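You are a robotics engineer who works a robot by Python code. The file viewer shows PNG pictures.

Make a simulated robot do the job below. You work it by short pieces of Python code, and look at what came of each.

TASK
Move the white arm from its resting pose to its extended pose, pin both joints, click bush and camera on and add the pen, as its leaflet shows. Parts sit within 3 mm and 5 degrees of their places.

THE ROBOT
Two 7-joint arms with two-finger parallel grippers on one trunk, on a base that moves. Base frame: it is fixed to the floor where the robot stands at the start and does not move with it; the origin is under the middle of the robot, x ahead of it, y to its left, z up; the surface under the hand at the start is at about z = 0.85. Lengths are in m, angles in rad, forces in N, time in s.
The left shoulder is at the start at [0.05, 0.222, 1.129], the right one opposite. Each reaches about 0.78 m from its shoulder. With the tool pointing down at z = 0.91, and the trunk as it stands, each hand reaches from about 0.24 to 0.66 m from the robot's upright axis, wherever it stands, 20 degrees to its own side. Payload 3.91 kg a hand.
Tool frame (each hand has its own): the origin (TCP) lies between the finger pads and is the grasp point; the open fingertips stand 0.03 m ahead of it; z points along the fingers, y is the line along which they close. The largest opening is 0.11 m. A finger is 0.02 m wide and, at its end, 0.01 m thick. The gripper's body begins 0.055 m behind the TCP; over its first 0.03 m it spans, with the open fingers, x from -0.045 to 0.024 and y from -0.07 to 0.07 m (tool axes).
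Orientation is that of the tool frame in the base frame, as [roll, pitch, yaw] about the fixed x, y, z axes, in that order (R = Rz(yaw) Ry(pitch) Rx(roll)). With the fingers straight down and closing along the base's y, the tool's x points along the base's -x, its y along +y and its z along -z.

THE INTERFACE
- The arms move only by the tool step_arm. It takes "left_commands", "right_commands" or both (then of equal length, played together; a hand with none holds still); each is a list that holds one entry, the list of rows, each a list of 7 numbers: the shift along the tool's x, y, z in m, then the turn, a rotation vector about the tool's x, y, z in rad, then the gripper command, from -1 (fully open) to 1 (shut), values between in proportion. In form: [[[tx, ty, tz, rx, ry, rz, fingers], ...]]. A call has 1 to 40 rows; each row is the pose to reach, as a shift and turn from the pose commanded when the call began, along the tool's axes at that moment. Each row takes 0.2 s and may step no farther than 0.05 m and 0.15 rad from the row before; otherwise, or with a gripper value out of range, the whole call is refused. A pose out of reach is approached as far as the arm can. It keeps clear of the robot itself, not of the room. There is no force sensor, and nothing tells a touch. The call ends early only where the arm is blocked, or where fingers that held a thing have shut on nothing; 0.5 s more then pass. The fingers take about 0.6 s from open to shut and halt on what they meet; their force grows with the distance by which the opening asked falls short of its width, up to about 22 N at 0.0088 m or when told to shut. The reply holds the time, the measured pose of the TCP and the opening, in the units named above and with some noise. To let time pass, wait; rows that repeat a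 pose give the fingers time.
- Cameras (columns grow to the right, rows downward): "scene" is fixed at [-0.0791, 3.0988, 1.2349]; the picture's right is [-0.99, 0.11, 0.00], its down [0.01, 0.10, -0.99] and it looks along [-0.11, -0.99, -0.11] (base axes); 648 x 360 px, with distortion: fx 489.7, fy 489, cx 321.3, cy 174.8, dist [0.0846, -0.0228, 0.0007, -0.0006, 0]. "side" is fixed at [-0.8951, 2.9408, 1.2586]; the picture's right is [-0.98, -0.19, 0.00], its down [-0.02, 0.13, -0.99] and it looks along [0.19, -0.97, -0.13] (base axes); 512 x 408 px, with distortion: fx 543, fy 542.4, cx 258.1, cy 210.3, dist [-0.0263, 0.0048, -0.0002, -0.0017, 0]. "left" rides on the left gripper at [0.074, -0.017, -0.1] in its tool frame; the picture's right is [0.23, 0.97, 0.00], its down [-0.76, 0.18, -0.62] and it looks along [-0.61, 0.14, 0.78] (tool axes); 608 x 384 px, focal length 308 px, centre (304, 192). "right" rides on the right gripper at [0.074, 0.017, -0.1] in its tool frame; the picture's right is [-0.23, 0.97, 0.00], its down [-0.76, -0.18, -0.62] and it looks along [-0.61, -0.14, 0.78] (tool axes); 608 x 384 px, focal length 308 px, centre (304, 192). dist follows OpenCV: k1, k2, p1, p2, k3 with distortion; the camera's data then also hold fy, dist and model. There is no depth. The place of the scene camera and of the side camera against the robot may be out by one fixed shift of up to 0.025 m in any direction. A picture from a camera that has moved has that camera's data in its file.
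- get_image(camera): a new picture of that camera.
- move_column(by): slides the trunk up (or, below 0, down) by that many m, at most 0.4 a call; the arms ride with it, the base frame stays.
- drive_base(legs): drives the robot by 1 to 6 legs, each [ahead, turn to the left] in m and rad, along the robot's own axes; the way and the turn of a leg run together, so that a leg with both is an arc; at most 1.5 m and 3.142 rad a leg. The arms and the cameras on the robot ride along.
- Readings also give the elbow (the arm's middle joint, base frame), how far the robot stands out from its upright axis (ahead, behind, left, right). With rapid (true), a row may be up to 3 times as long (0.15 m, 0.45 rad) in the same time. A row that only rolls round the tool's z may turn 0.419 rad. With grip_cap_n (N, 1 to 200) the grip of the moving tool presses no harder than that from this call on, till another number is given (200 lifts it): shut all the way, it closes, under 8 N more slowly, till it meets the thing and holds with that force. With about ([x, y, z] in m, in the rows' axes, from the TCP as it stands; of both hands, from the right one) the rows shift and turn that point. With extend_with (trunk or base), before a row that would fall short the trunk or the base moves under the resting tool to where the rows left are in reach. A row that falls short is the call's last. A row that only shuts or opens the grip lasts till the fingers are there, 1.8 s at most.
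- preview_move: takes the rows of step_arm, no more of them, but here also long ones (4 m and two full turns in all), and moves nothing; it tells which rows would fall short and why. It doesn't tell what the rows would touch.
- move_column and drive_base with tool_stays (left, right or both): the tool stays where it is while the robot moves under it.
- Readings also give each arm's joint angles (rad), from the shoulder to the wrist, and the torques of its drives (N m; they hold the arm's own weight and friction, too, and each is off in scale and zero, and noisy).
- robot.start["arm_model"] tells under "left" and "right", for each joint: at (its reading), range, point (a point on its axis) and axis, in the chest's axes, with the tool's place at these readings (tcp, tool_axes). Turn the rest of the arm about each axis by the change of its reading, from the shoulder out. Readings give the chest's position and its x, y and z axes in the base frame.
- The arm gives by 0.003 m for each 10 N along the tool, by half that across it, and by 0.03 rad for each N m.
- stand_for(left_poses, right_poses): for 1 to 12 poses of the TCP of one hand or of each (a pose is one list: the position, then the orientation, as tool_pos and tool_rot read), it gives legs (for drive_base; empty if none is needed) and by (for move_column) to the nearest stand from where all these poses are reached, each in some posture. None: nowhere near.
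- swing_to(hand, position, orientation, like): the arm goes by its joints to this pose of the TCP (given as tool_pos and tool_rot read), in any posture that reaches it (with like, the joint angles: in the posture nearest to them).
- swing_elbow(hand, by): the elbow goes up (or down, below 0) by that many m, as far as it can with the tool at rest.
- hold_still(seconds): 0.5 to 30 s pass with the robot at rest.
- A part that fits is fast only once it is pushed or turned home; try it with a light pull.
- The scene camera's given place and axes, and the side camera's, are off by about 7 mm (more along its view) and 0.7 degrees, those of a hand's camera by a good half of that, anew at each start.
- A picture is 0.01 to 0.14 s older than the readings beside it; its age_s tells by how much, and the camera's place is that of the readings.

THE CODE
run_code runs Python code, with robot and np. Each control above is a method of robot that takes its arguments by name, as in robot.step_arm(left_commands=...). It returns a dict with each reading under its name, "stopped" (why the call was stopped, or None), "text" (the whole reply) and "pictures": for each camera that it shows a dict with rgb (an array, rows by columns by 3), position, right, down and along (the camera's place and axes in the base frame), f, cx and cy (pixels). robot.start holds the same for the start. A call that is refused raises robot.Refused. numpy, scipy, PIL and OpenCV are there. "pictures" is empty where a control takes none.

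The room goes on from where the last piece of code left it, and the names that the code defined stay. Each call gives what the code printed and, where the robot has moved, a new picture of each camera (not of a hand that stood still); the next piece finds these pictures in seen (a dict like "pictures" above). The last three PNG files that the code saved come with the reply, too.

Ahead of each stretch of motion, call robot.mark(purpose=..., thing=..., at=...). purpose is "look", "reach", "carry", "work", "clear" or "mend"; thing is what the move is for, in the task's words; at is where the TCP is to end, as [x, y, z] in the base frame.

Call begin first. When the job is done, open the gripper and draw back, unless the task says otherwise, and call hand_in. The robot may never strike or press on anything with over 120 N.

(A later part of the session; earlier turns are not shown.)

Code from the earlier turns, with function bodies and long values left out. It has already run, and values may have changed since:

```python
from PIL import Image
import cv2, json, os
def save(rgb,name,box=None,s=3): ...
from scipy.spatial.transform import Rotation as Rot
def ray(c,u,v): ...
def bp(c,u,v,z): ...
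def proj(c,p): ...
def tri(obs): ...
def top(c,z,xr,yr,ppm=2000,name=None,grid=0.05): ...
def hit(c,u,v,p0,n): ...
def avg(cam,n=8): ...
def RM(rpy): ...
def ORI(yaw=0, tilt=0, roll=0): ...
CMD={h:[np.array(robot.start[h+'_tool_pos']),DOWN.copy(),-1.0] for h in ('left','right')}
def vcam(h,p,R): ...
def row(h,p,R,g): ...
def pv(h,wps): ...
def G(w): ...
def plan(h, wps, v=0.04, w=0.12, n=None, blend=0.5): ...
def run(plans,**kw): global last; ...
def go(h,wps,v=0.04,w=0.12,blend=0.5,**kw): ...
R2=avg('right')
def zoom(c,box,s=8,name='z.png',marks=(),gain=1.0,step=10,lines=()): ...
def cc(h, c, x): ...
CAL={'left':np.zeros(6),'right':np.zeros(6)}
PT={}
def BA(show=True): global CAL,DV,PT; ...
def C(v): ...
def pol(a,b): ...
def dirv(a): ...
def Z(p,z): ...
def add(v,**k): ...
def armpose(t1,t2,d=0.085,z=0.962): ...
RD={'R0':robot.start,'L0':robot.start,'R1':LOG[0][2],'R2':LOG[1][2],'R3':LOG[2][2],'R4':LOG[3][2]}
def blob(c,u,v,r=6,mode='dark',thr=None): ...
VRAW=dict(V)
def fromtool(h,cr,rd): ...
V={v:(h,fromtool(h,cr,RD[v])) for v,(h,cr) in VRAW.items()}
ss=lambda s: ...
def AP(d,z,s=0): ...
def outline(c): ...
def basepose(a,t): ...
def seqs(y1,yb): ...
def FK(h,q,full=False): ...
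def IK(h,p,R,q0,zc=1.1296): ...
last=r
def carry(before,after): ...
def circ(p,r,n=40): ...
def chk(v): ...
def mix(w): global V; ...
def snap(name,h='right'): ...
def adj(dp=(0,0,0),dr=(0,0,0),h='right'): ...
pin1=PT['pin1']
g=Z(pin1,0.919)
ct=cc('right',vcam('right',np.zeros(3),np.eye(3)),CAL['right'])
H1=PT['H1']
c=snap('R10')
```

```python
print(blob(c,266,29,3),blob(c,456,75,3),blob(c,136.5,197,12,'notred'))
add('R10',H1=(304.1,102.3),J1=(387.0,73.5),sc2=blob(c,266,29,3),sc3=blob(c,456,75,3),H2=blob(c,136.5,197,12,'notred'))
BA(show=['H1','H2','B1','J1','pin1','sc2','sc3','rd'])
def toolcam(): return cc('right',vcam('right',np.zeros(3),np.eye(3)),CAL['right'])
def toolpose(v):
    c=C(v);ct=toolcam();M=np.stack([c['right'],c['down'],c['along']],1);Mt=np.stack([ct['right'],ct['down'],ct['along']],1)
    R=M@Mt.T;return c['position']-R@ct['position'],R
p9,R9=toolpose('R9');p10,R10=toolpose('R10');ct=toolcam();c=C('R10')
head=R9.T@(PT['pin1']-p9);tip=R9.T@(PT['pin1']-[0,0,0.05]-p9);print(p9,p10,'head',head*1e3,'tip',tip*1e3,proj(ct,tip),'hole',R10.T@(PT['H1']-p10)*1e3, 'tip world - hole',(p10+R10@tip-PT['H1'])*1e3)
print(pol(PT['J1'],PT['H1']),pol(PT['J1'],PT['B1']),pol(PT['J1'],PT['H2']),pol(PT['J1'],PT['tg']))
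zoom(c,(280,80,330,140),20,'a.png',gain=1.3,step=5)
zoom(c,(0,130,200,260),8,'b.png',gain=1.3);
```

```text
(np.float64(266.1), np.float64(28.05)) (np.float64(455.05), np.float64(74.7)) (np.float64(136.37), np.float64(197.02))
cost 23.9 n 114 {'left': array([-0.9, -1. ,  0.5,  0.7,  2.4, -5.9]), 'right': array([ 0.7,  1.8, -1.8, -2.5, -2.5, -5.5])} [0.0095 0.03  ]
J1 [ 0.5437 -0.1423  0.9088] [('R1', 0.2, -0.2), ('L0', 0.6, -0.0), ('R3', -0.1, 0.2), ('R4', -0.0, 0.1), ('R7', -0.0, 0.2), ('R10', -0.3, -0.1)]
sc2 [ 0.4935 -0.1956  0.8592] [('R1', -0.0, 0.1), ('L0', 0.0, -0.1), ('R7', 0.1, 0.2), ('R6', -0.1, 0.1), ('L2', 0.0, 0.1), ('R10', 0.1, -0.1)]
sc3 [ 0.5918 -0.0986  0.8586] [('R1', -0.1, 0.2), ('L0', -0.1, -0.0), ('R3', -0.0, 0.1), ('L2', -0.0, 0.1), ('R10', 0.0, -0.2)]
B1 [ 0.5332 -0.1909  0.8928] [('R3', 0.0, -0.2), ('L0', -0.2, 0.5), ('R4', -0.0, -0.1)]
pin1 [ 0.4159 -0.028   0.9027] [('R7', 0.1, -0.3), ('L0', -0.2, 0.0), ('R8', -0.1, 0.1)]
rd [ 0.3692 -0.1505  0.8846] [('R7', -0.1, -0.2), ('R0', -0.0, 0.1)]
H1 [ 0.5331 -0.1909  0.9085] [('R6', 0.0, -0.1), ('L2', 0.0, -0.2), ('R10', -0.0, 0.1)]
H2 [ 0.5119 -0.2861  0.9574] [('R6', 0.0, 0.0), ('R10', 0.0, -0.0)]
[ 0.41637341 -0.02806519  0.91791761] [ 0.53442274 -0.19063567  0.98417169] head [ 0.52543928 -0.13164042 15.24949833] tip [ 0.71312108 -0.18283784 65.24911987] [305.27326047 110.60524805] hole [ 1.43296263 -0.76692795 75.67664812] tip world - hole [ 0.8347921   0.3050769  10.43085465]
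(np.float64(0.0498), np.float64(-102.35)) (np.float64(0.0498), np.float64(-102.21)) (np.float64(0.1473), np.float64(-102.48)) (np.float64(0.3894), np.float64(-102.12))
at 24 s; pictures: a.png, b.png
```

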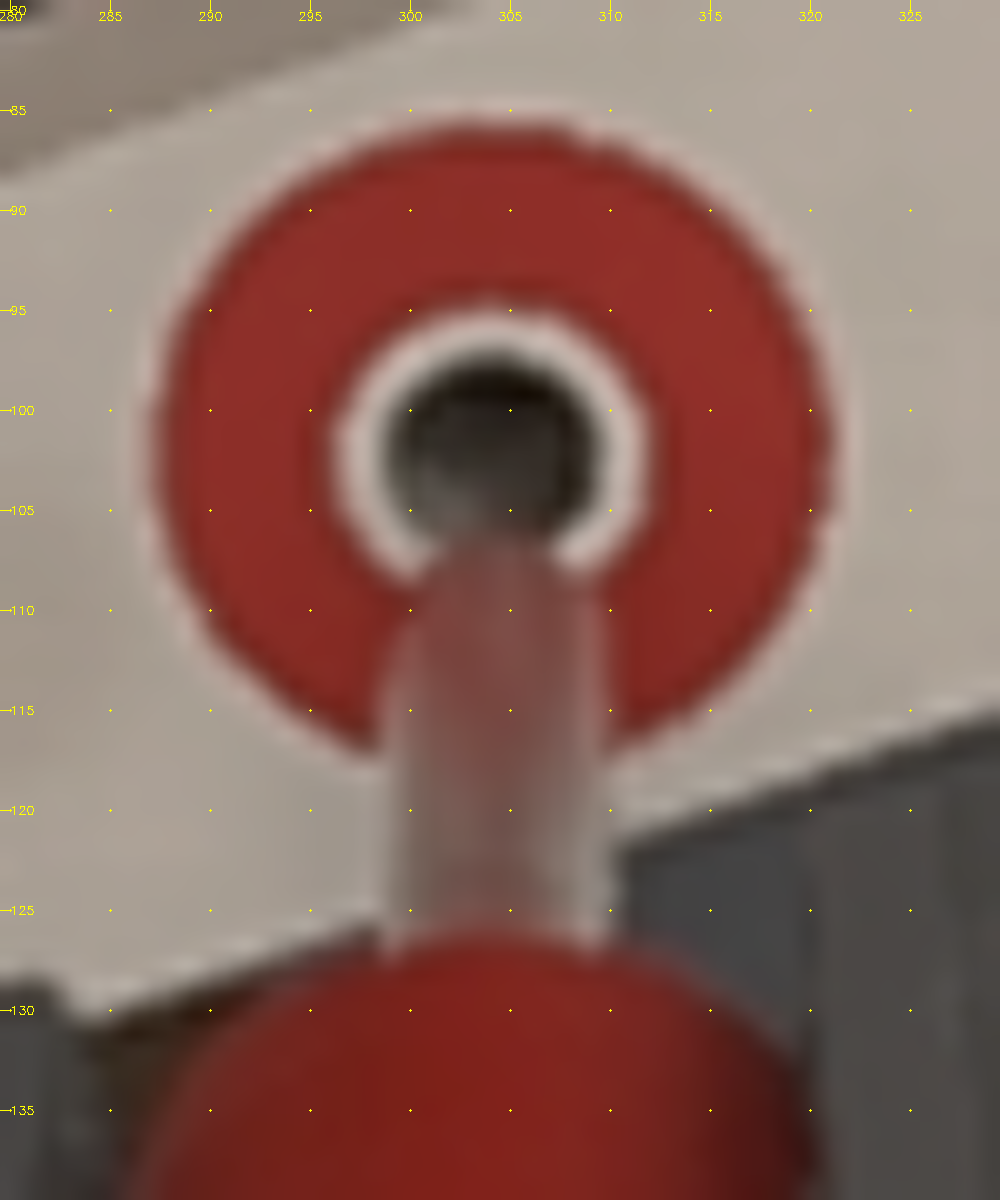

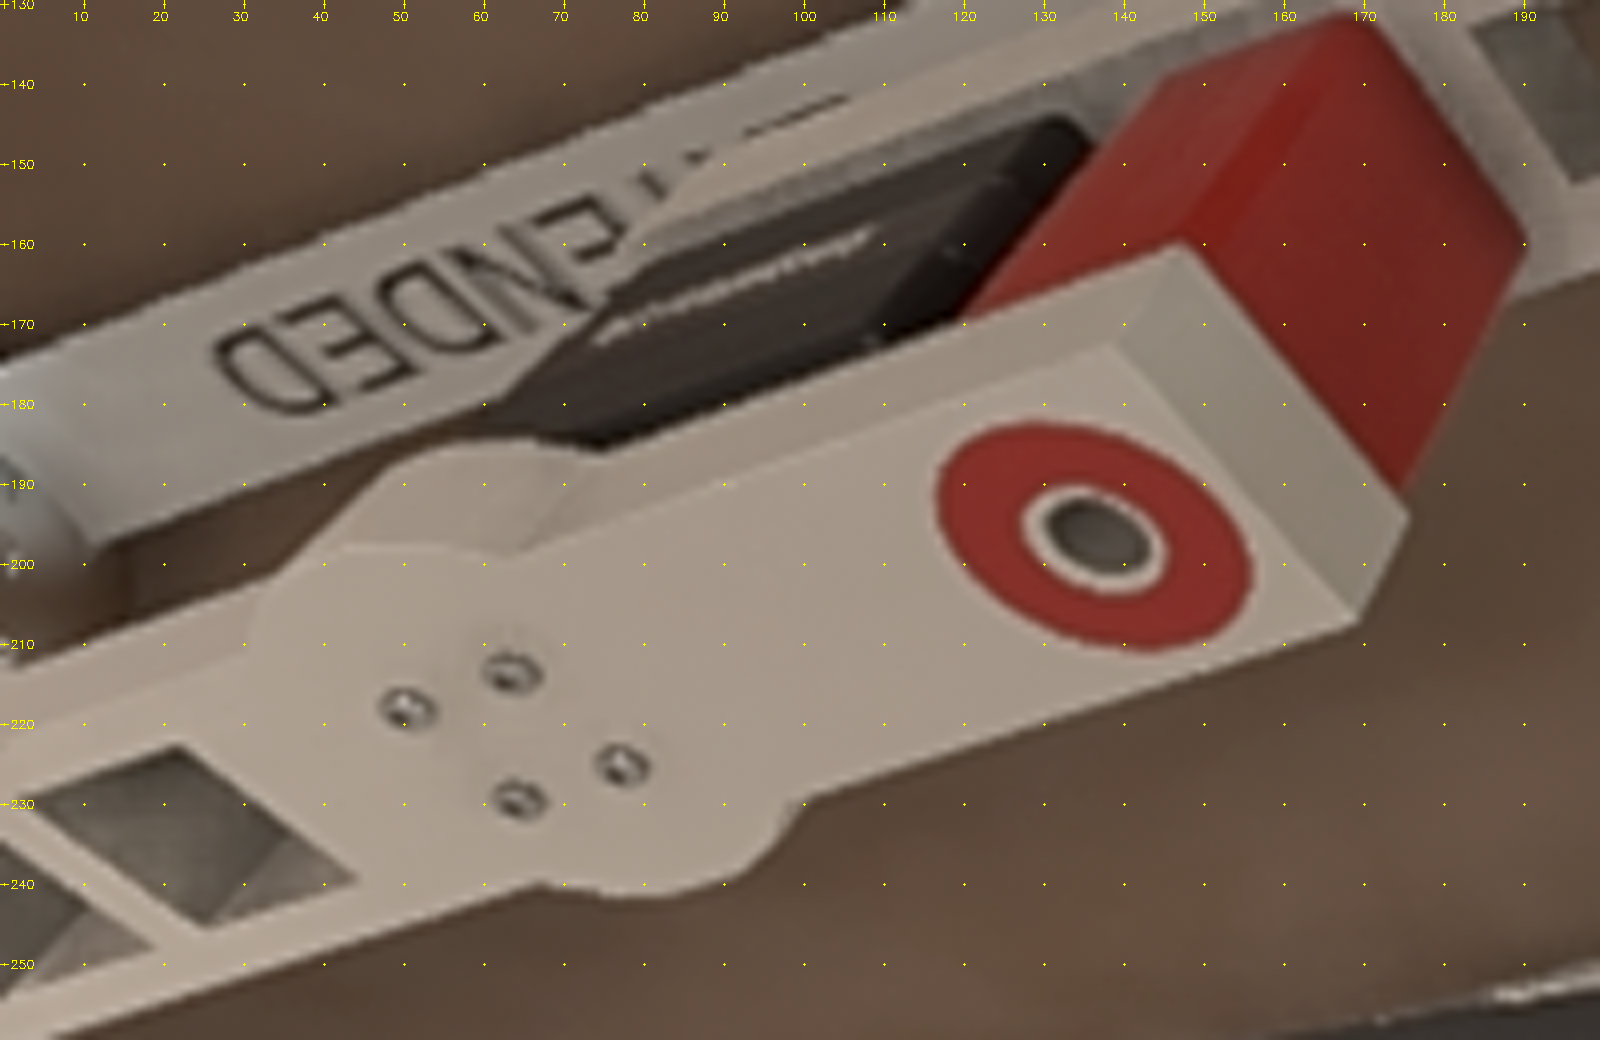

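```python
add('R10',J2=(63.9,221.9))
pc=CMD['right'][0]+[-0.0007,0.0001,0]
robot.mark(purpose='work',thing='pin',at=Z(H1,0.941).tolist())
r=run({'right':[(Z(pc,z),ORI(-20),1) for z in (0.981,0.977,0.973,0.969)]})
c=snap('R11');chk('R11')
zoom(c,(260,80,350,180),12,'a.png',gain=1.3,step=5,lines=[proj(c,circ(PT['H1'],0.0032)),proj(ct,circ([0,0,0.016],0.009))]);
```

```text
right rows 4 pos [ 0.5349 -0.1907  0.9682] err mm [ 2.2  0.2 -0.8] rot err deg [ 0.06 -0.27  0.26] w 0.0168 elbow [0.3357, -0.3998, 1.1841] 
  q [-0.127, 1.758, 0.084, 1.881, 1.731, -1.466, 1.215] tq [5.24, 10.37, 5.73, -1.28, -0.07, 0.0, 0.1]
stopped None t 25.4 base [-0.0003, 0.0001, 0.547] chest [-0.0005, 0.0006, 1.1306]
R11 [ 0.0729  0.0147 -0.1002] [-0.6068 -0.1402  0.7825] [-2.260e-01  9.741e-01 -7.000e-04]
at 25 s; pictures: scene, right, side, a.png
```

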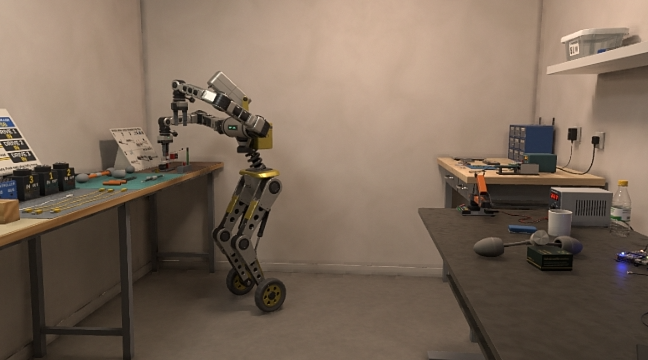

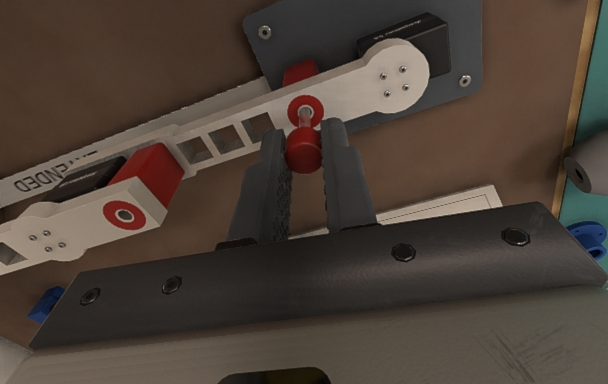

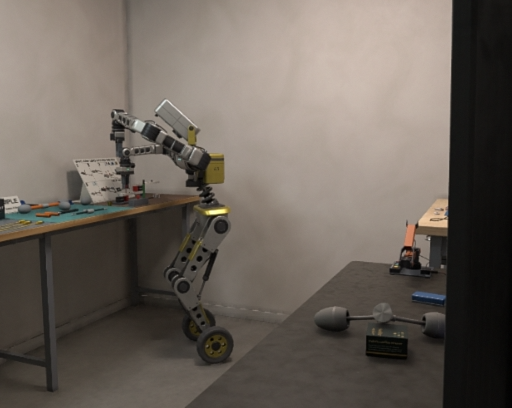

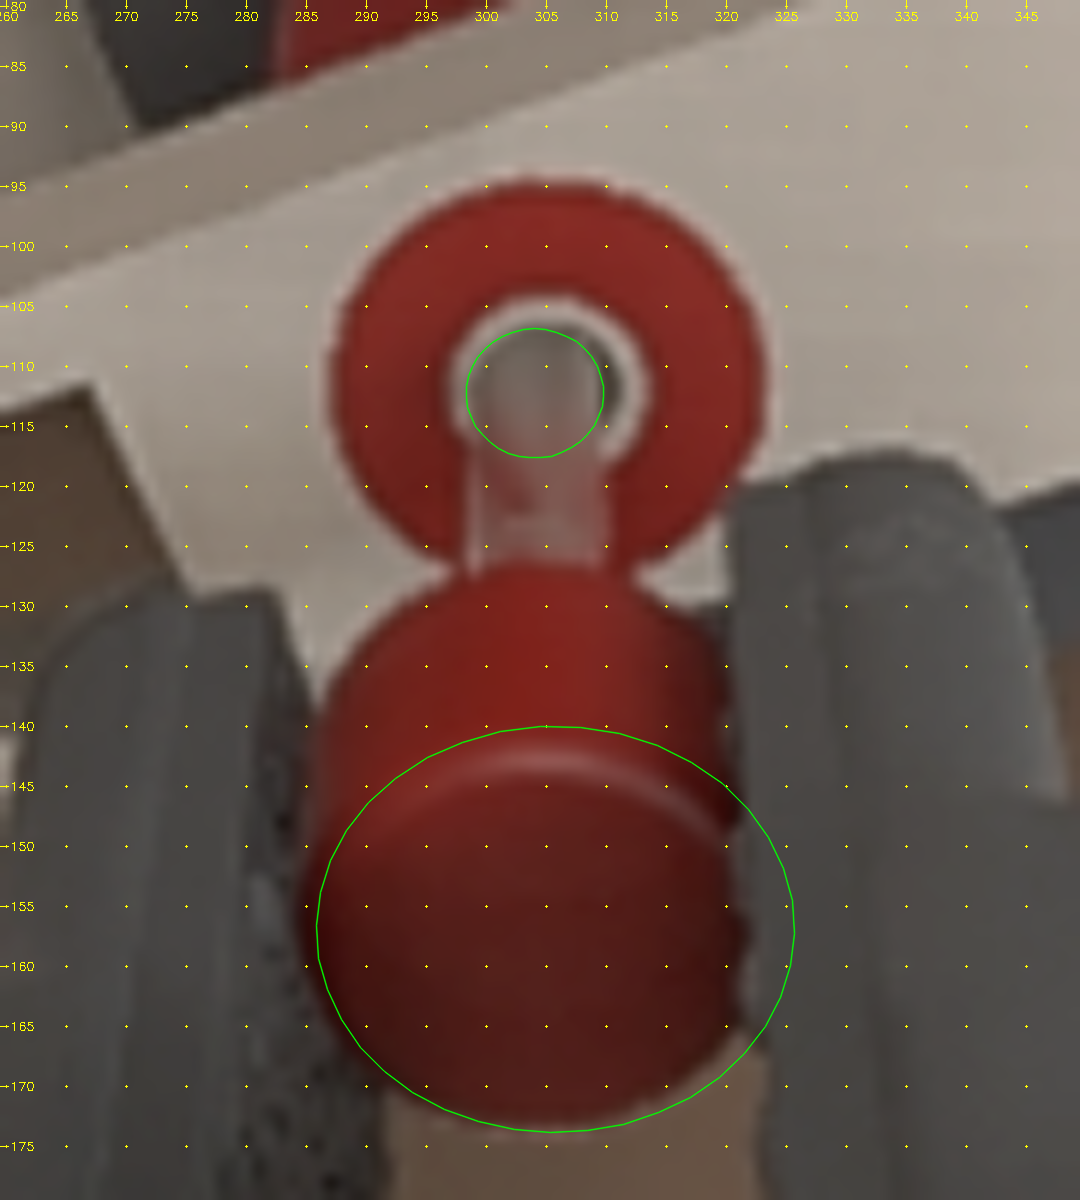

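```python
def ringc(c,u,v,r=24): return blob(c,u+r*0.55,v,int(r*1.7),'red',thr=0.8)
def j1(c,pts): return tuple(np.mean([blob(c,u,v,2) for u,v in pts],0))
def reg(v,names,rr=3):
    c=C(v)
    for n in names:
        u,w=proj(c,PT[n]);add(v,**{n:blob(c,u,w,rr)})
reg('R11',['sc2','sc3'])
BA(show=['sc2','sc3']);c=C('R11')
h2=blob(c,125,215,12,'notred')
print(toolpose('R11')[0],(bp(c,305.1,111.4,PT['H1'][2])-PT['H1'])*1e3,(bp(c,*h2,PT['H2'][2])-PT['H2'])*1e3)
a=C('R10')['rgb'][90:135,280:330];b=c['rgb'][90:135,280:330]
Image.fromarray(cv2.resize(np.hstack([a,b]),None,fx=18,fy=18,interpolation=cv2.INTER_CUBIC)).save('a.png')
```

```text
cost 24.5 n 118 {'left': array([-0.9, -1. ,  0.5,  0.6,  2.8, -6. ]), 'right': array([ 0.6,  1.8, -1.9, -2.6, -2.3, -5.6])} [0.0095 0.03  ]
sc2 [ 0.4936 -0.1955  0.859 ] [('R1', -0.1, 0.1), ('L0', 0.1, -0.1), ('R7', 0.2, 0.1), ('R6', -0.0, 0.0), ('L2', 0.1, 0.1), ('R10', 0.2, -0.1), ('R11', -0.2, -0.0)]
sc3 [ 0.5919 -0.0985  0.8586] [('R1', -0.1, 0.2), ('L0', -0.1, -0.0), ('R3', -0.0, 0.1), ('L2', -0.0, 0.1), ('R10', 0.0, -0.2), ('R11', 0.0, -0.0)]
[ 0.53484976 -0.19133906  0.96839407] [-0.43354632  0.54666247  0.        ] [-0.08799667  0.81387035  0.        ]
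at 25 s; pictures: a.png
```

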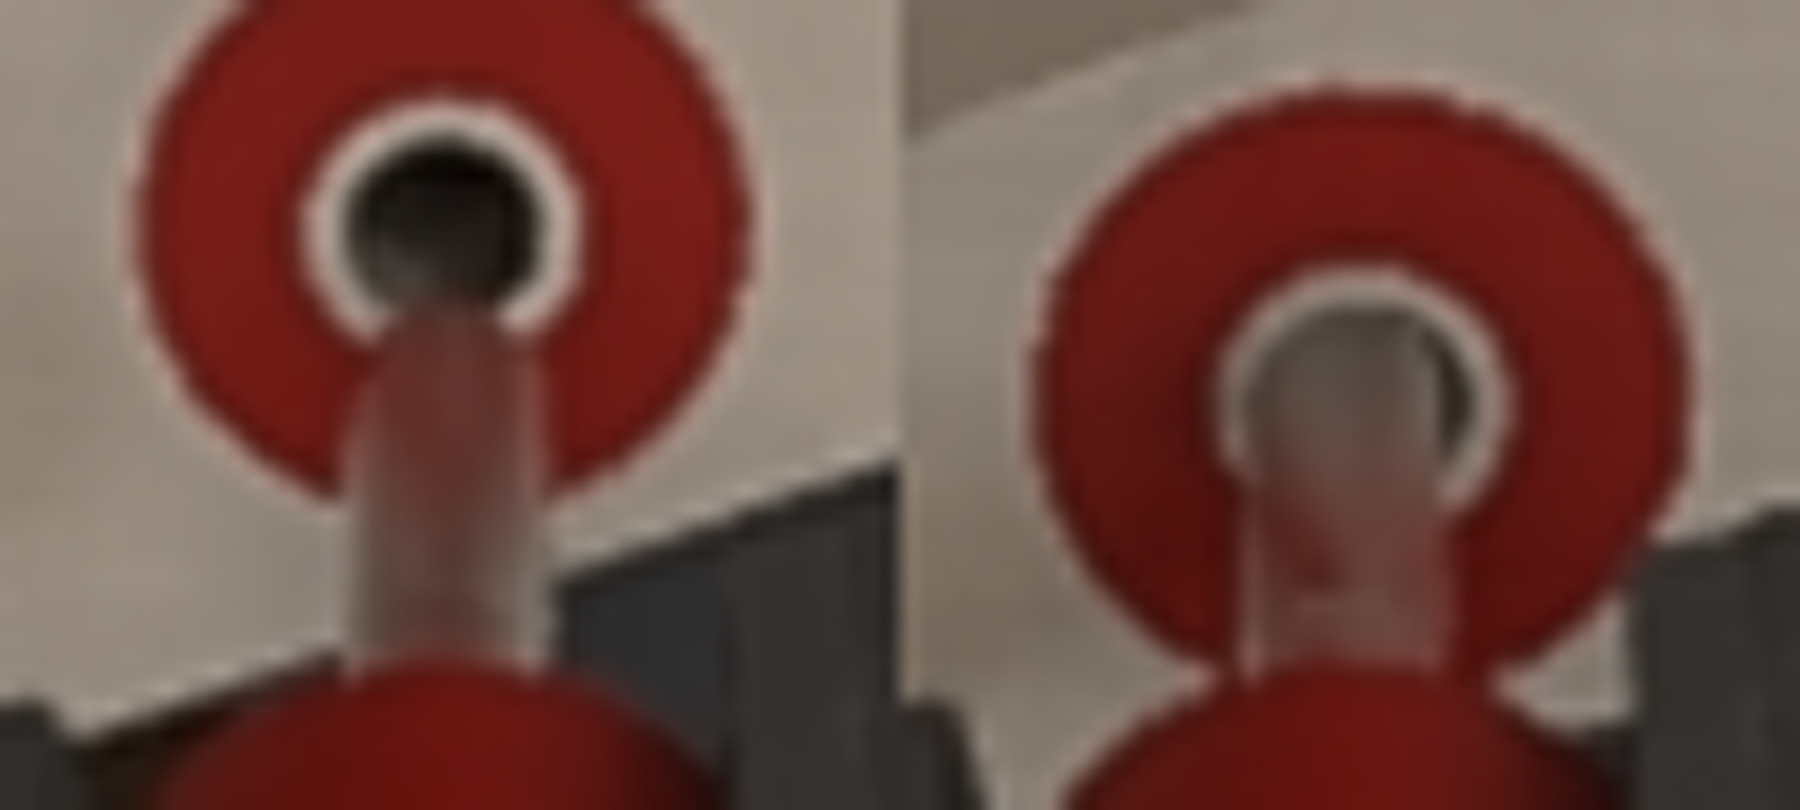

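```python
pc=CMD['right'][0]+[-0.0008,0.0008,0]
r=run({'right':[(Z(pc,z),ORI(-20),1) for z in (0.9675,0.964,0.959,0.954,0.949,0.945,0.9415)]})
c=snap('R12');chk('R12')
zoom(c,(240,70,370,190),9,'a.png',gain=1.3,step=10,lines=[proj(c,circ(PT['H1'],0.0102)),proj(ct,circ([0,0,0.016],0.009))]);
```

```text
right rows 7 pos [ 0.5346 -0.1908  0.941 ] err mm [ 2.7 -0.7 -0.5] rot err deg [-0.09 -0.52  0.26] w 0.0168 elbow [0.3351, -0.3961, 1.1772] 
  q [-0.211, 1.751, 0.086, 1.892, 1.691, -1.391, 1.23] tq [4.8, 9.07, 5.16, 0.09, 0.59, 0.03, 0.04]
stopped None t 27.1 base [-0.0003, 0.0001, 0.547] chest [-0.0003, 0.0005, 1.1306]
R12 [ 0.0737  0.0165 -0.1008] [-0.6068 -0.1428  0.7819] [-0.2273  0.9738  0.0015]
at 27 s; pictures: scene, right, side, a.png
```

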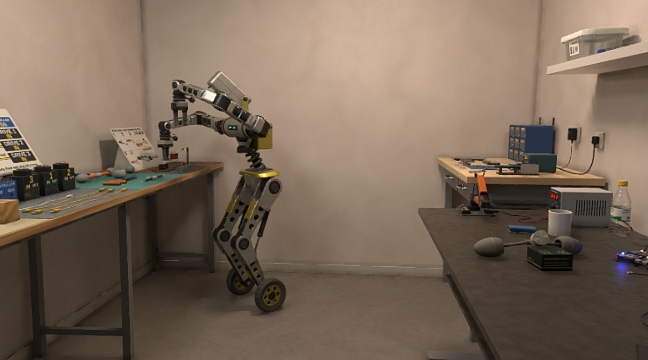

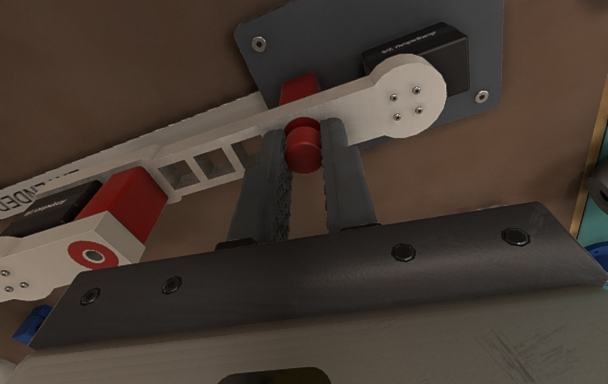

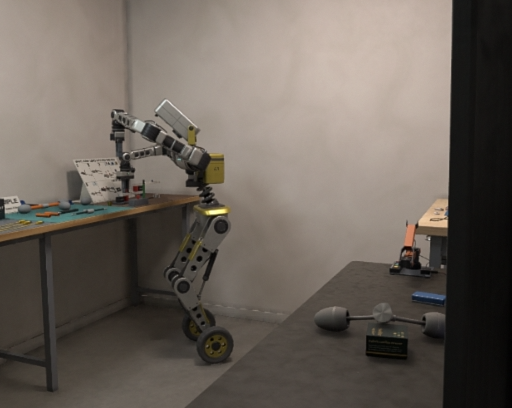

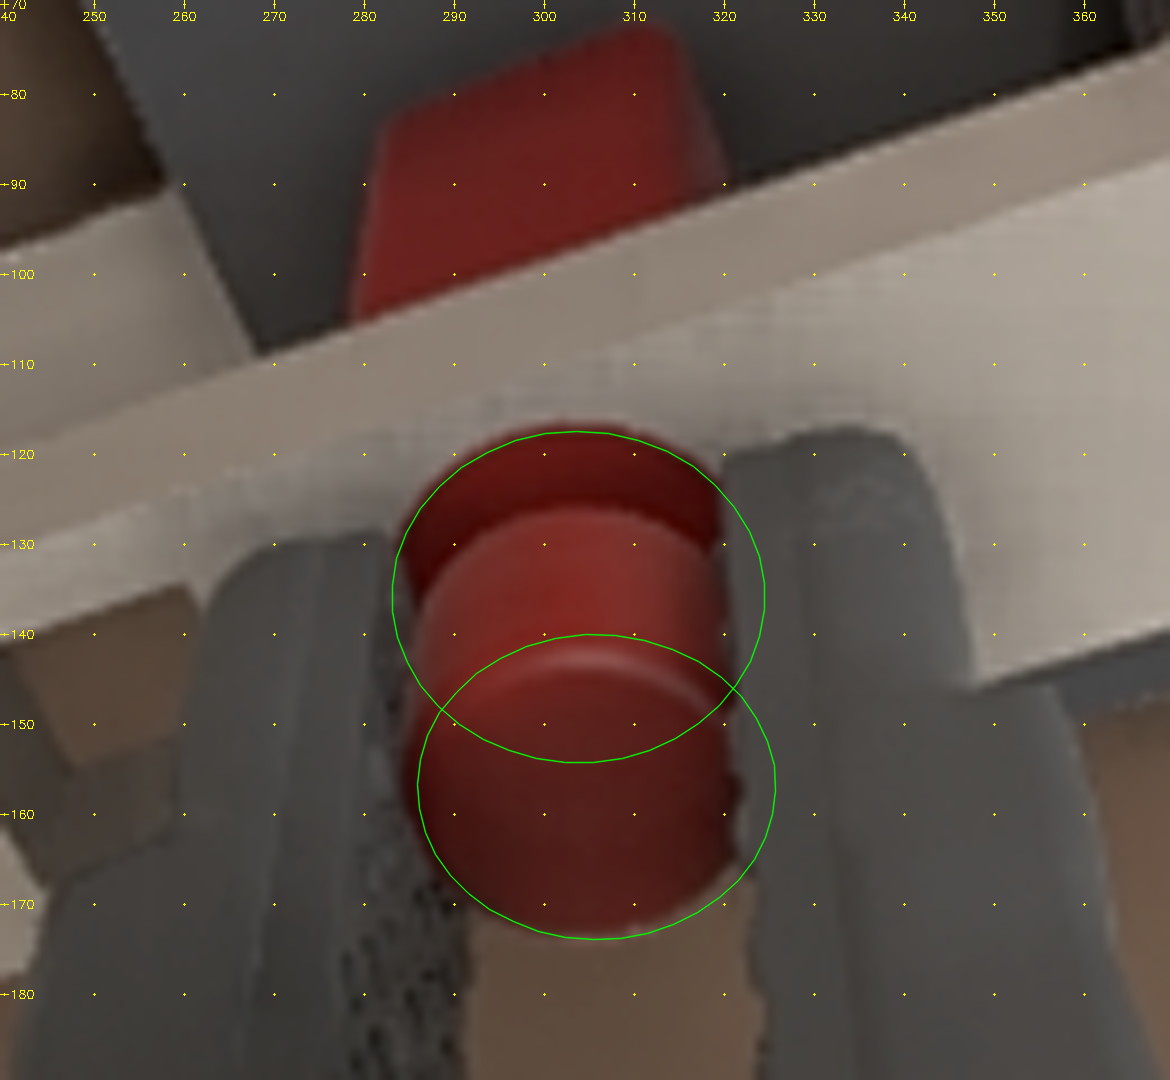

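```python
def force(a,b,h='right'):
    q=np.array(b[h+'_joint angles']);A=np.array(b['chest axes']).T
    J=np.stack([(FK(h,q+1e-4*np.eye(7)[i])[0]-FK(h,q)[0])/1e-4 for i in range(7)],1);J=A@J
    dt=np.array(b[h+'_joint torques'])-a[h+'_joint torques'];W=1/np.array([1,1,.5,.5,.15,.15,.15])
    return np.linalg.lstsq(J.T*W[:,None],dt*W,rcond=None)[0].round(1)
print('hand pushes',force(RD['R11'],RD['R12']))
pc=CMD['right'][0]+[0.0005,0,0]
r=run({'right':[(Z(pc,z),ORI(-20),1) for z in (0.940,0.939)]})
print('hand pushes',force(RD['R11'],r))
c=snap('R13');chk('R13')
zoom(c,(240,70,370,190),9,'a.png',gain=1.3,step=10,lines=[proj(c,circ(PT['H1'],0.0102)),proj(ct,circ([0,0,0.016],0.009))]);
```

```text
hand pushes [-2.7  2.5 -1.9]
right rows 2 pos [ 0.5338 -0.1907  0.9408] err mm [ 1.4 -0.6  1.8] rot err deg [-0.01 -0.3   0.31] w 0.0168 elbow [0.3377, -0.3971, 1.1827] 
  q [-0.218, 1.749, 0.087, 1.887, 1.693, -1.388, 1.225] tq [4.38, 9.41, 4.99, -0.63, 0.23, 0.0, 0.0]
stopped None t 27.7 base [-0.0003, 0.0001, 0.547] chest [-0.0007, 0.0007, 1.1306]
hand pushes [-1.2  1.1 -2.6]
R13 [ 0.0726  0.0149 -0.099 ] [-0.6056 -0.1441  0.7826] [-0.2292  0.9734  0.0017]
at 28 s; pictures: scene, side, a.png
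```

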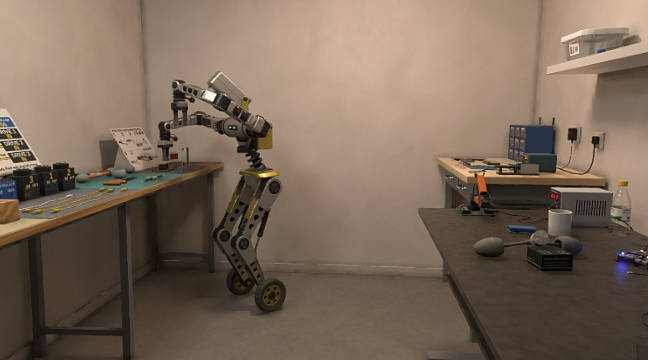

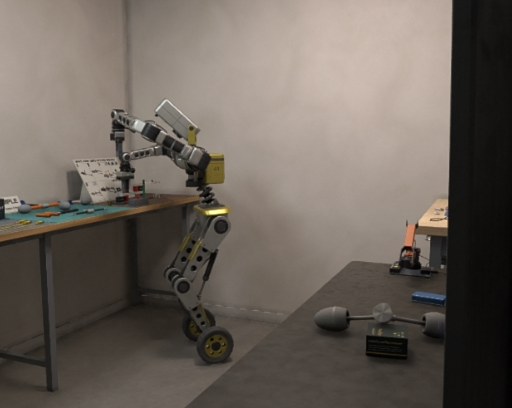

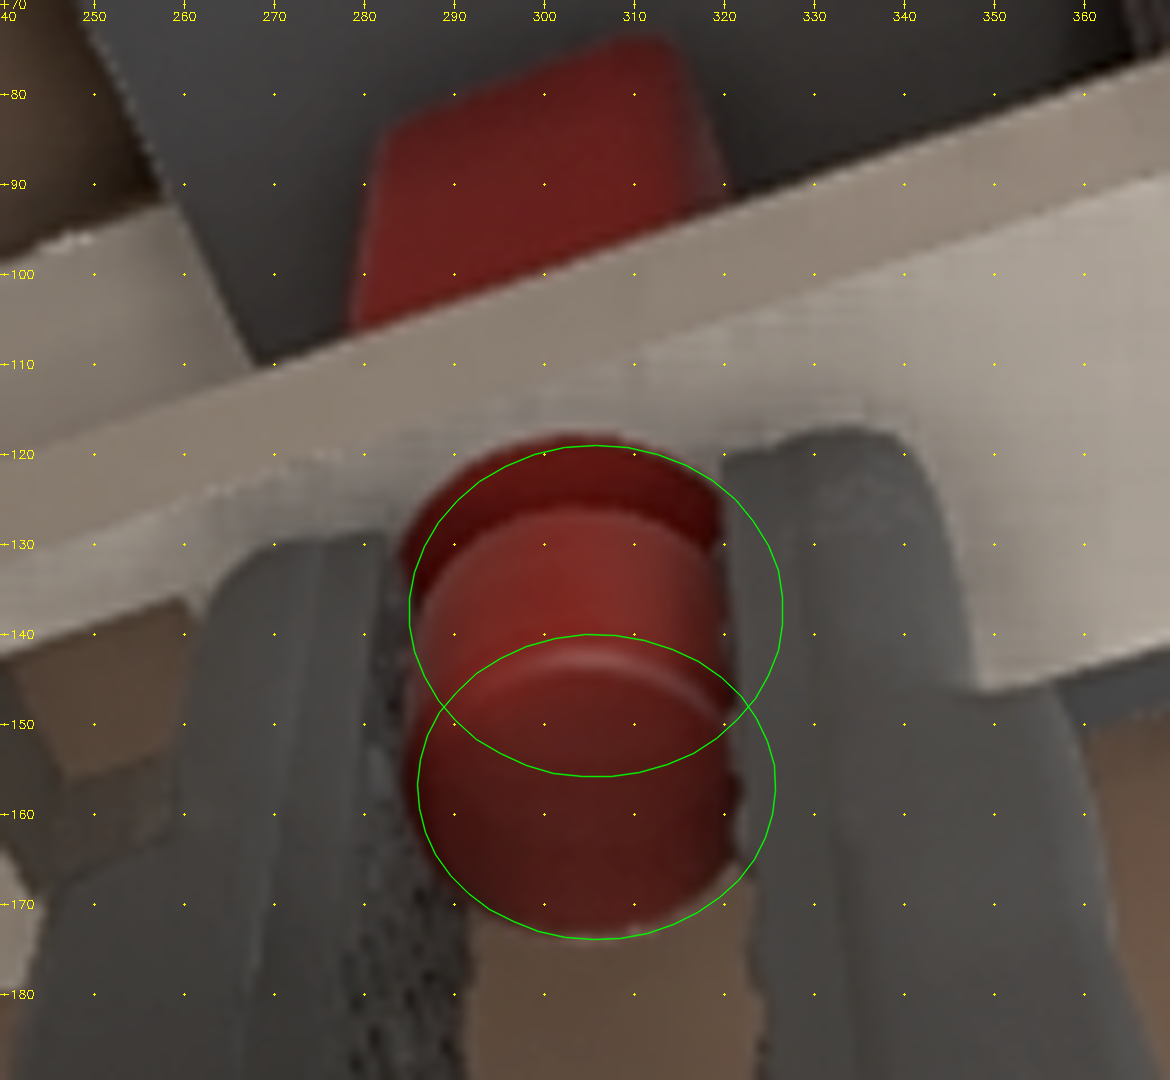

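```python
ct=toolcam()
for nm,v in (('head top near',141.5),('head top far',173.3),('head bottom near',126),('ring near',117.7)):
    print(nm,[(z,round(bp(ct,304.5,v,z/1e3)[0]*1e3,1)) for z in (15,16,17,26,28,30,32.3)])
a=R2['rgb'][::-1,::-1].astype(float)
def crop(a,x0,y0,x1,y1,s): return cv2.resize(np.clip(255*(a[y0:y1,x0:x1]/200.)**0.8,0,255).astype(np.uint8),None,fx=s,fy=s,interpolation=cv2.INTER_CUBIC)
Image.fromarray(np.hstack([crop(a,350,190,372,220,28),crop(a,320,238,358,268,28)])).save('a.png')
Image.fromarray(crop(a,238,335,352,384,16)).save('b.png')
zoom(C('R9'),(70,130,250,240),9,'c.png',gain=1.6);
```

```text
head top near [(15, np.float64(8.7)), (16, np.float64(8.2)), (17, np.float64(7.6)), (26, np.float64(2.7)), (28, np.float64(1.6)), (30, np.float64(0.5)), (32.3, np.float64(-0.8))]
head top far [(15, np.float64(-7.6)), (16, np.float64(-8.3)), (17, np.float64(-9.0)), (26, np.float64(-15.2)), (28, np.float64(-16.6)), (30, np.float64(-18.0)), (32.3, np.float64(-19.5))]
head bottom near [(15, np.float64(15.9)), (16, np.float64(15.4)), (17, np.float64(14.9)), (26, np.float64(10.5)), (28, np.float64(9.5)), (30, np.float64(8.6)), (32.3, np.float64(7.4))]
ring near [(15, np.float64(19.5)), (16, np.float64(19.1)), (17, np.float64(18.6)), (26, np.float64(14.5)), (28, np.float64(13.6)), (30, np.float64(12.7)), (32.3, np.float64(11.6))]
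at 28 s; pictures: a.png, b.png, c.png
```

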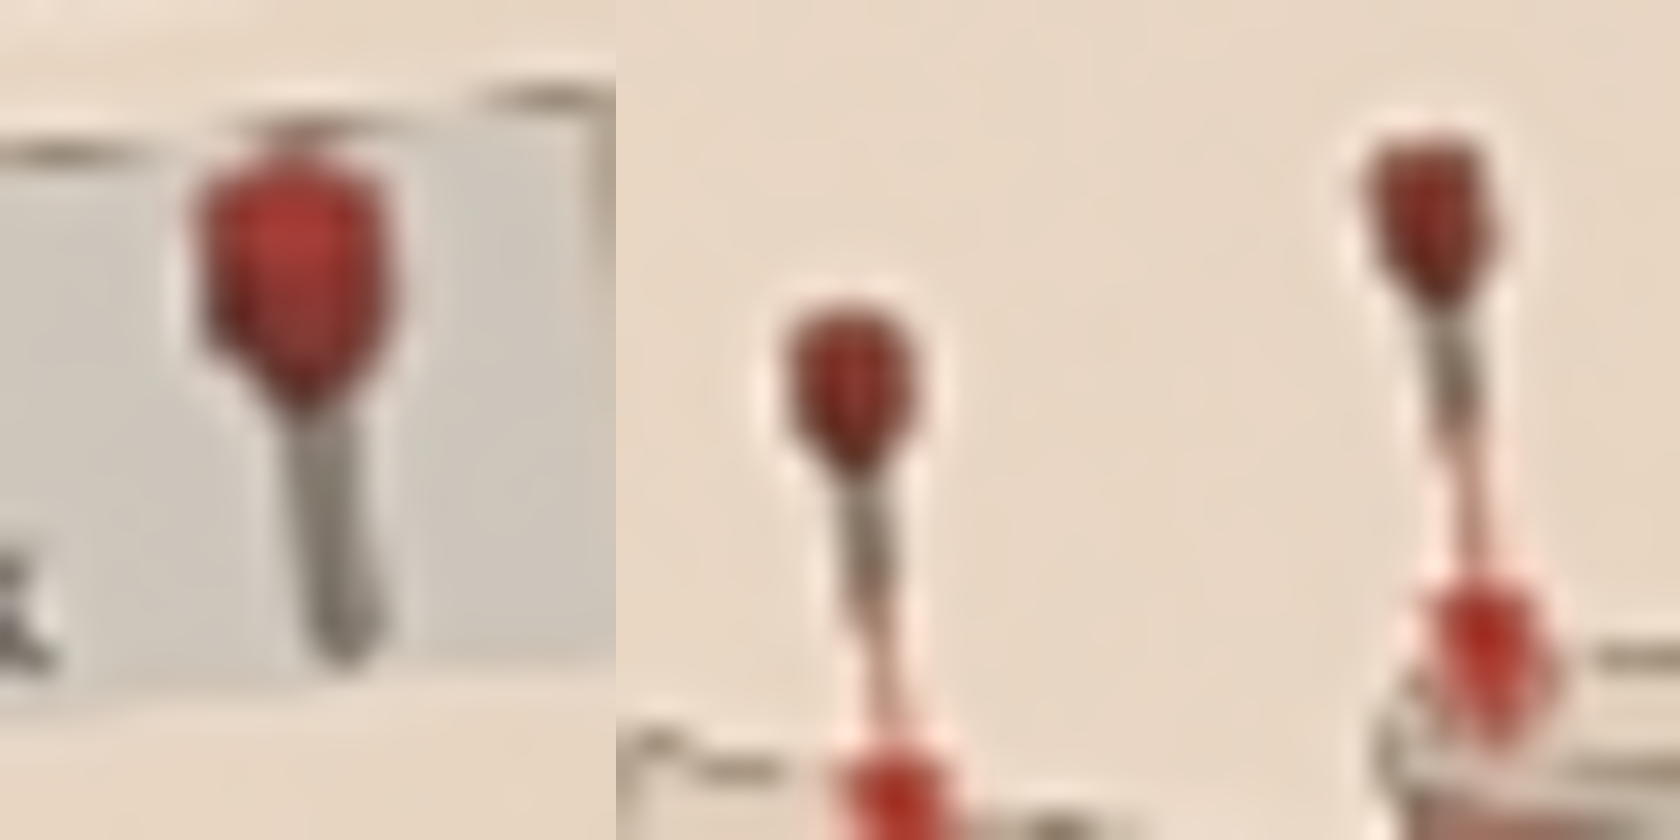

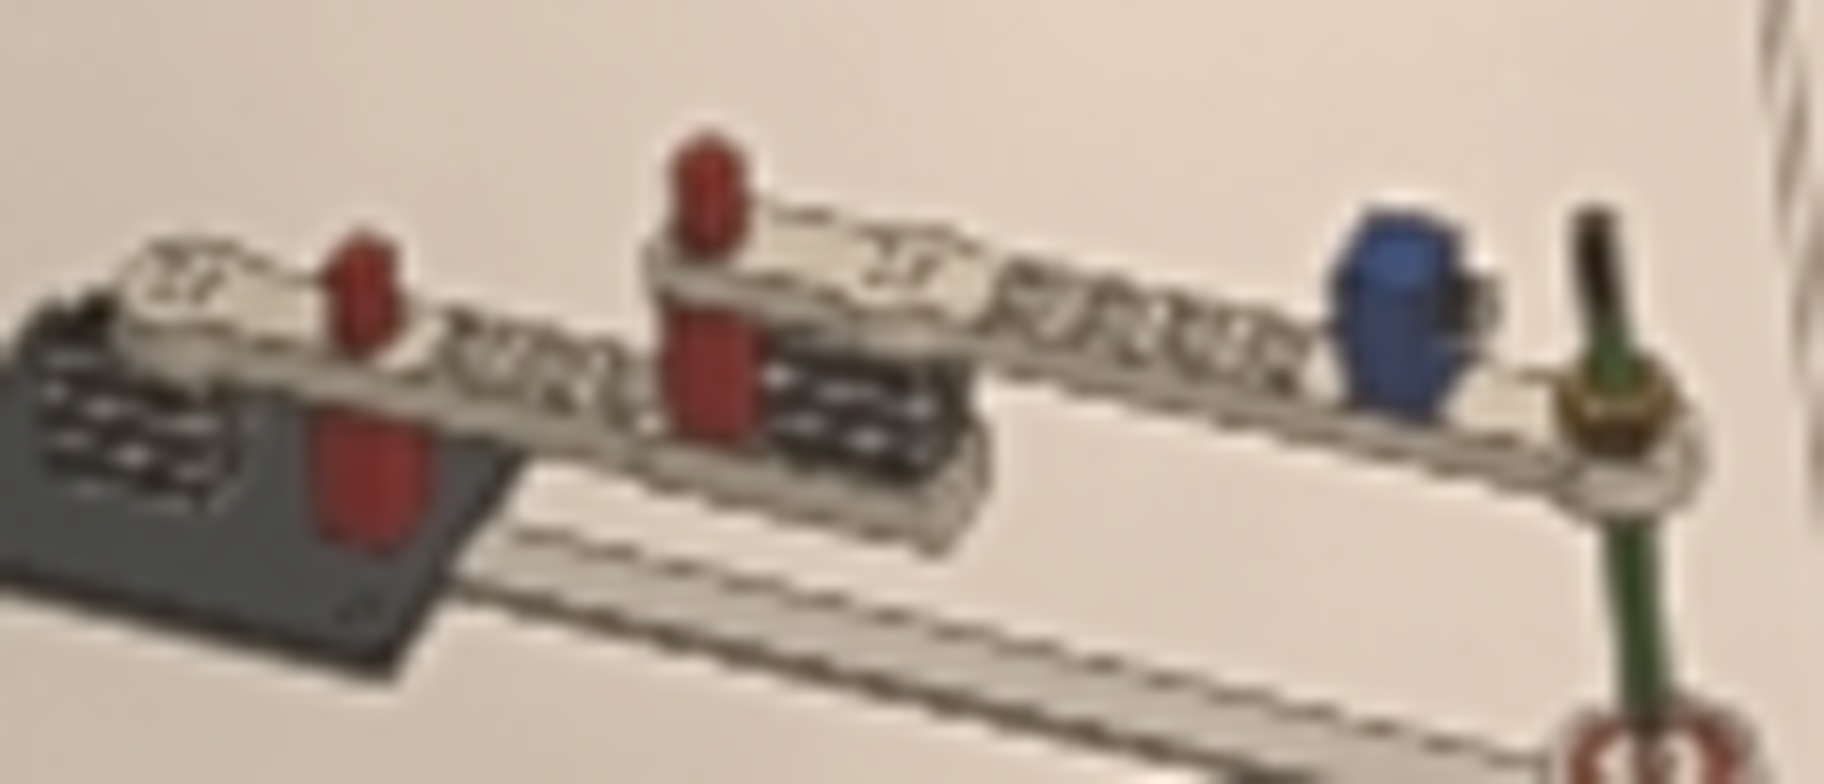

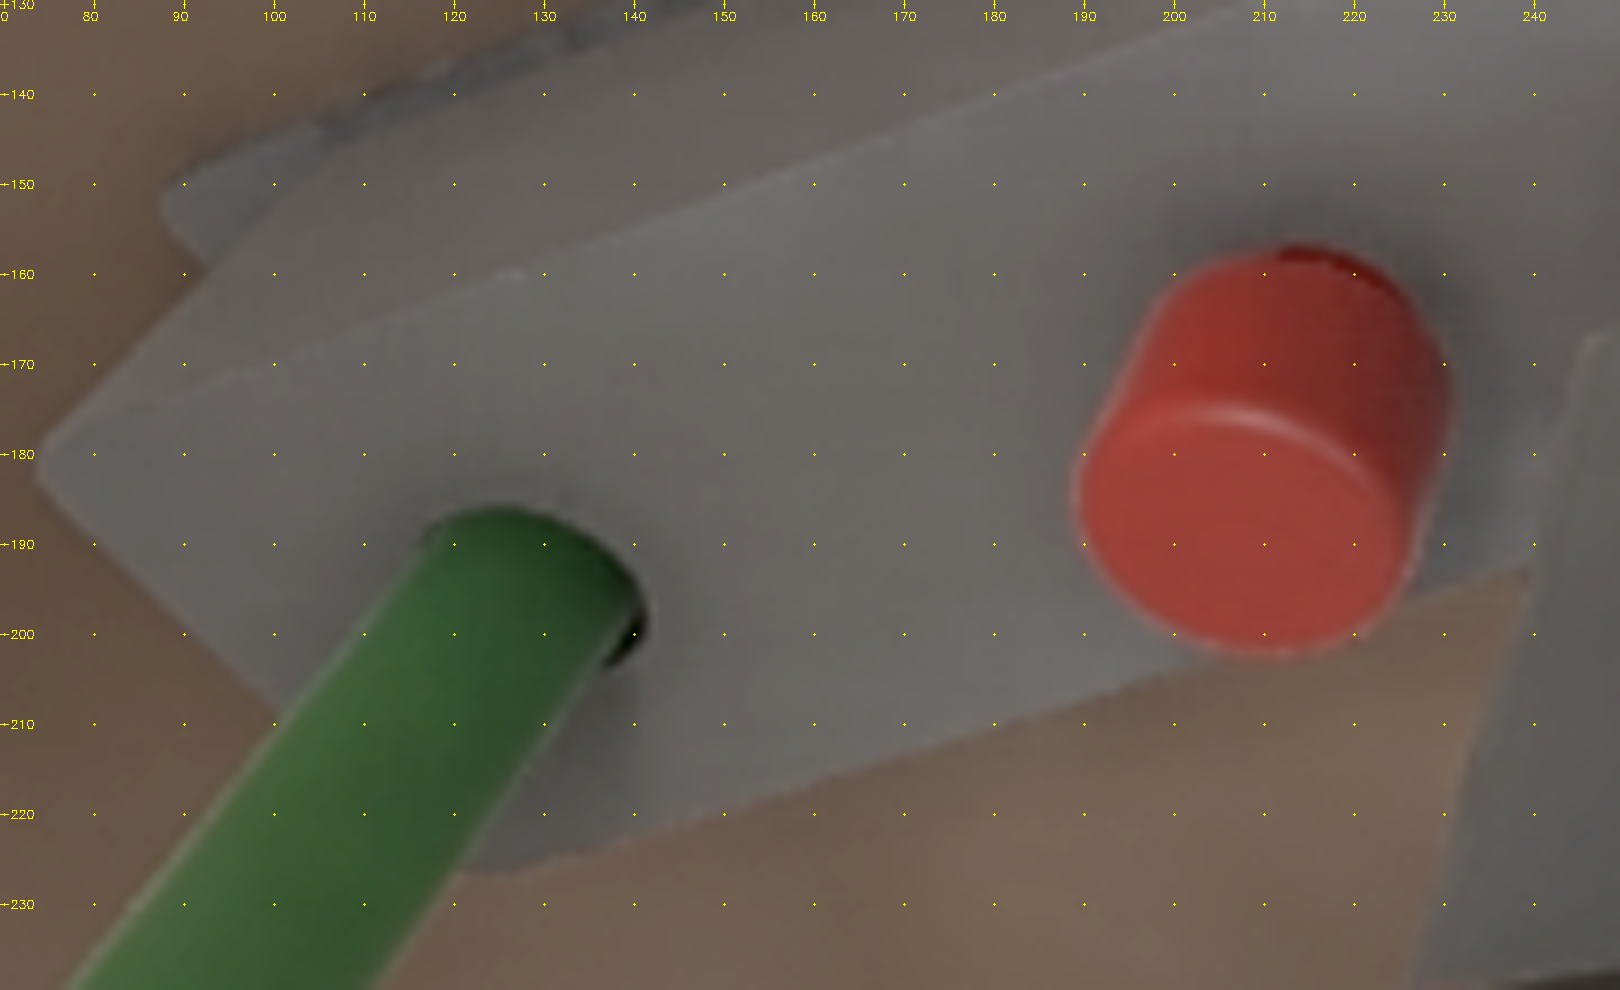

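```python
add('R9',pin2=(207.3,188.3),rd=(71.8,180.5),penh=(128.5,196));add('R7',penh=(252,134.7))
BA(show=['pin2','rd','penh','pin1'])
pin2=PT['pin2']
r=run({'right':[(Z(pc,z),ORI(-20),1) for z in (0.9375,0.936)]})
print('hand pushes',force(RD['R11'],r))
if r['right_tool_pos'][2]>0.9395:
    robot.mark(purpose='clear',thing='pin',at=Z(pc,1.0).tolist())
    pr=Z(pc,0.9412)+[0.0005,0,0]
    r=run({'right':[(pr,ORI(-20),1),(pr,ORI(-20),G(0.034))]})
    robot.mark(purpose='reach',thing='second pin',at=Z(pin2,0.919).tolist())
    r=go('right',[(Z(pr,0.985),ORI(-18),G(0.034)),([0.47,-0.12,1.03],ORI(15),G(0.034)),(Z(pin2,1.02)+[0.003,0.003,0],ORI(45),G(0.034)),(Z(pin2,0.955),ORI(45),G(0.034),0.025)])
    c=snap('R14');chk('R14')
    zoom(c,(0,0,608,270),3,'a.png',gain=1.3,step=20,lines=[proj(c,circ(pin2,0.00875)),proj(c,circ(PT['H1']+[0,0,0.02],0.00875))],marks=[proj(c,PT[x]) for x in ('rs','rc','sc1','bush','J1')]);
```

```text
cost 24.9 n 123 {'left': array([-1. , -1. ,  0.5,  0.7,  3. , -6.1]), 'right': array([ 0.6,  1.8, -1.8, -2.4, -2.2, -5.7])} [0.0095 0.03  ]
pin1 [ 0.4158 -0.028   0.9028] [('R7', 0.2, -0.3), ('L0', -0.2, -0.0), ('R8', -0.1, 0.1)]
rd [ 0.3691 -0.1505  0.8847] [('R7', -0.2, -0.1), ('R0', -0.0, 0.1), ('R9', 0.0, 0.0)]
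pin2 [ 0.4053 -0.0777  0.9025] [('R8', 0.2, 0.1), ('R7', -0.2, -0.0), ('R9', -0.0, -0.0)]
penh [ 0.393  -0.1328  0.8853] [('R9', 0.1, 0.1), ('R7', -0.2, -0.1)]
right rows 2 pos [ 0.5338 -0.1907  0.9407] err mm [ 1.4 -0.6  4.7] rot err deg [-0.07 -0.28  0.31] w 0.0168 elbow [0.3384, -0.3953, 1.1807] 
  q [-0.227, 1.752, 0.091, 1.885, 1.695, -1.384, 1.223] tq [2.44, 8.01, 3.13, -0.68, 0.09, 0.35, 0.01]
stopped None t 28.3 base [-0.0003, 0.0001, 0.547] chest [0.0002, -0.0008, 1.1311]
hand pushes [  0.6   1.9 -10.3]
right rows 2 pos [ 0.5338 -0.1896  0.9417] err mm [0.9 0.5 0.5] rot err deg [-0.05 -0.23  0.31] w 0.0337 elbow [0.3391, -0.3953, 1.182] 
  q [-0.23, 1.759, 0.096, 1.887, 1.7, -1.382, 1.229] tq [6.15, 9.21, 5.42, -1.07, -0.18, -0.01, 0.05]
stopped None t 29.0 base [-0.0003, 0.0001, 0.547] chest [-0.0001, 0.0011, 1.1299]
right rows 15 pos [ 0.4077 -0.0788  0.9526] err mm [ 2.4 -1.1 -2.4] rot err deg [-0.1  -0.19  0.41] w 0.0337 elbow [0.3626, -0.3435, 1.2476] 
  q [-0.471, 2.046, 0.377, 2.351, 1.782, -1.185, 0.696] tq [6.23, 5.14, 3.9, -1.28, -0.15, -0.08, 0.05]
stopped None t 32.4 base [-0.0003, 0.0001, 0.547] chest [-0.0001, 0.0011, 1.13]
R14 [ 0.0748  0.0175 -0.1013] [-0.6068 -0.1428  0.7819] [-2.293e-01  9.733e-01 -2.000e-04]
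at 32 s; pictures: scene, right, side, a.png
```

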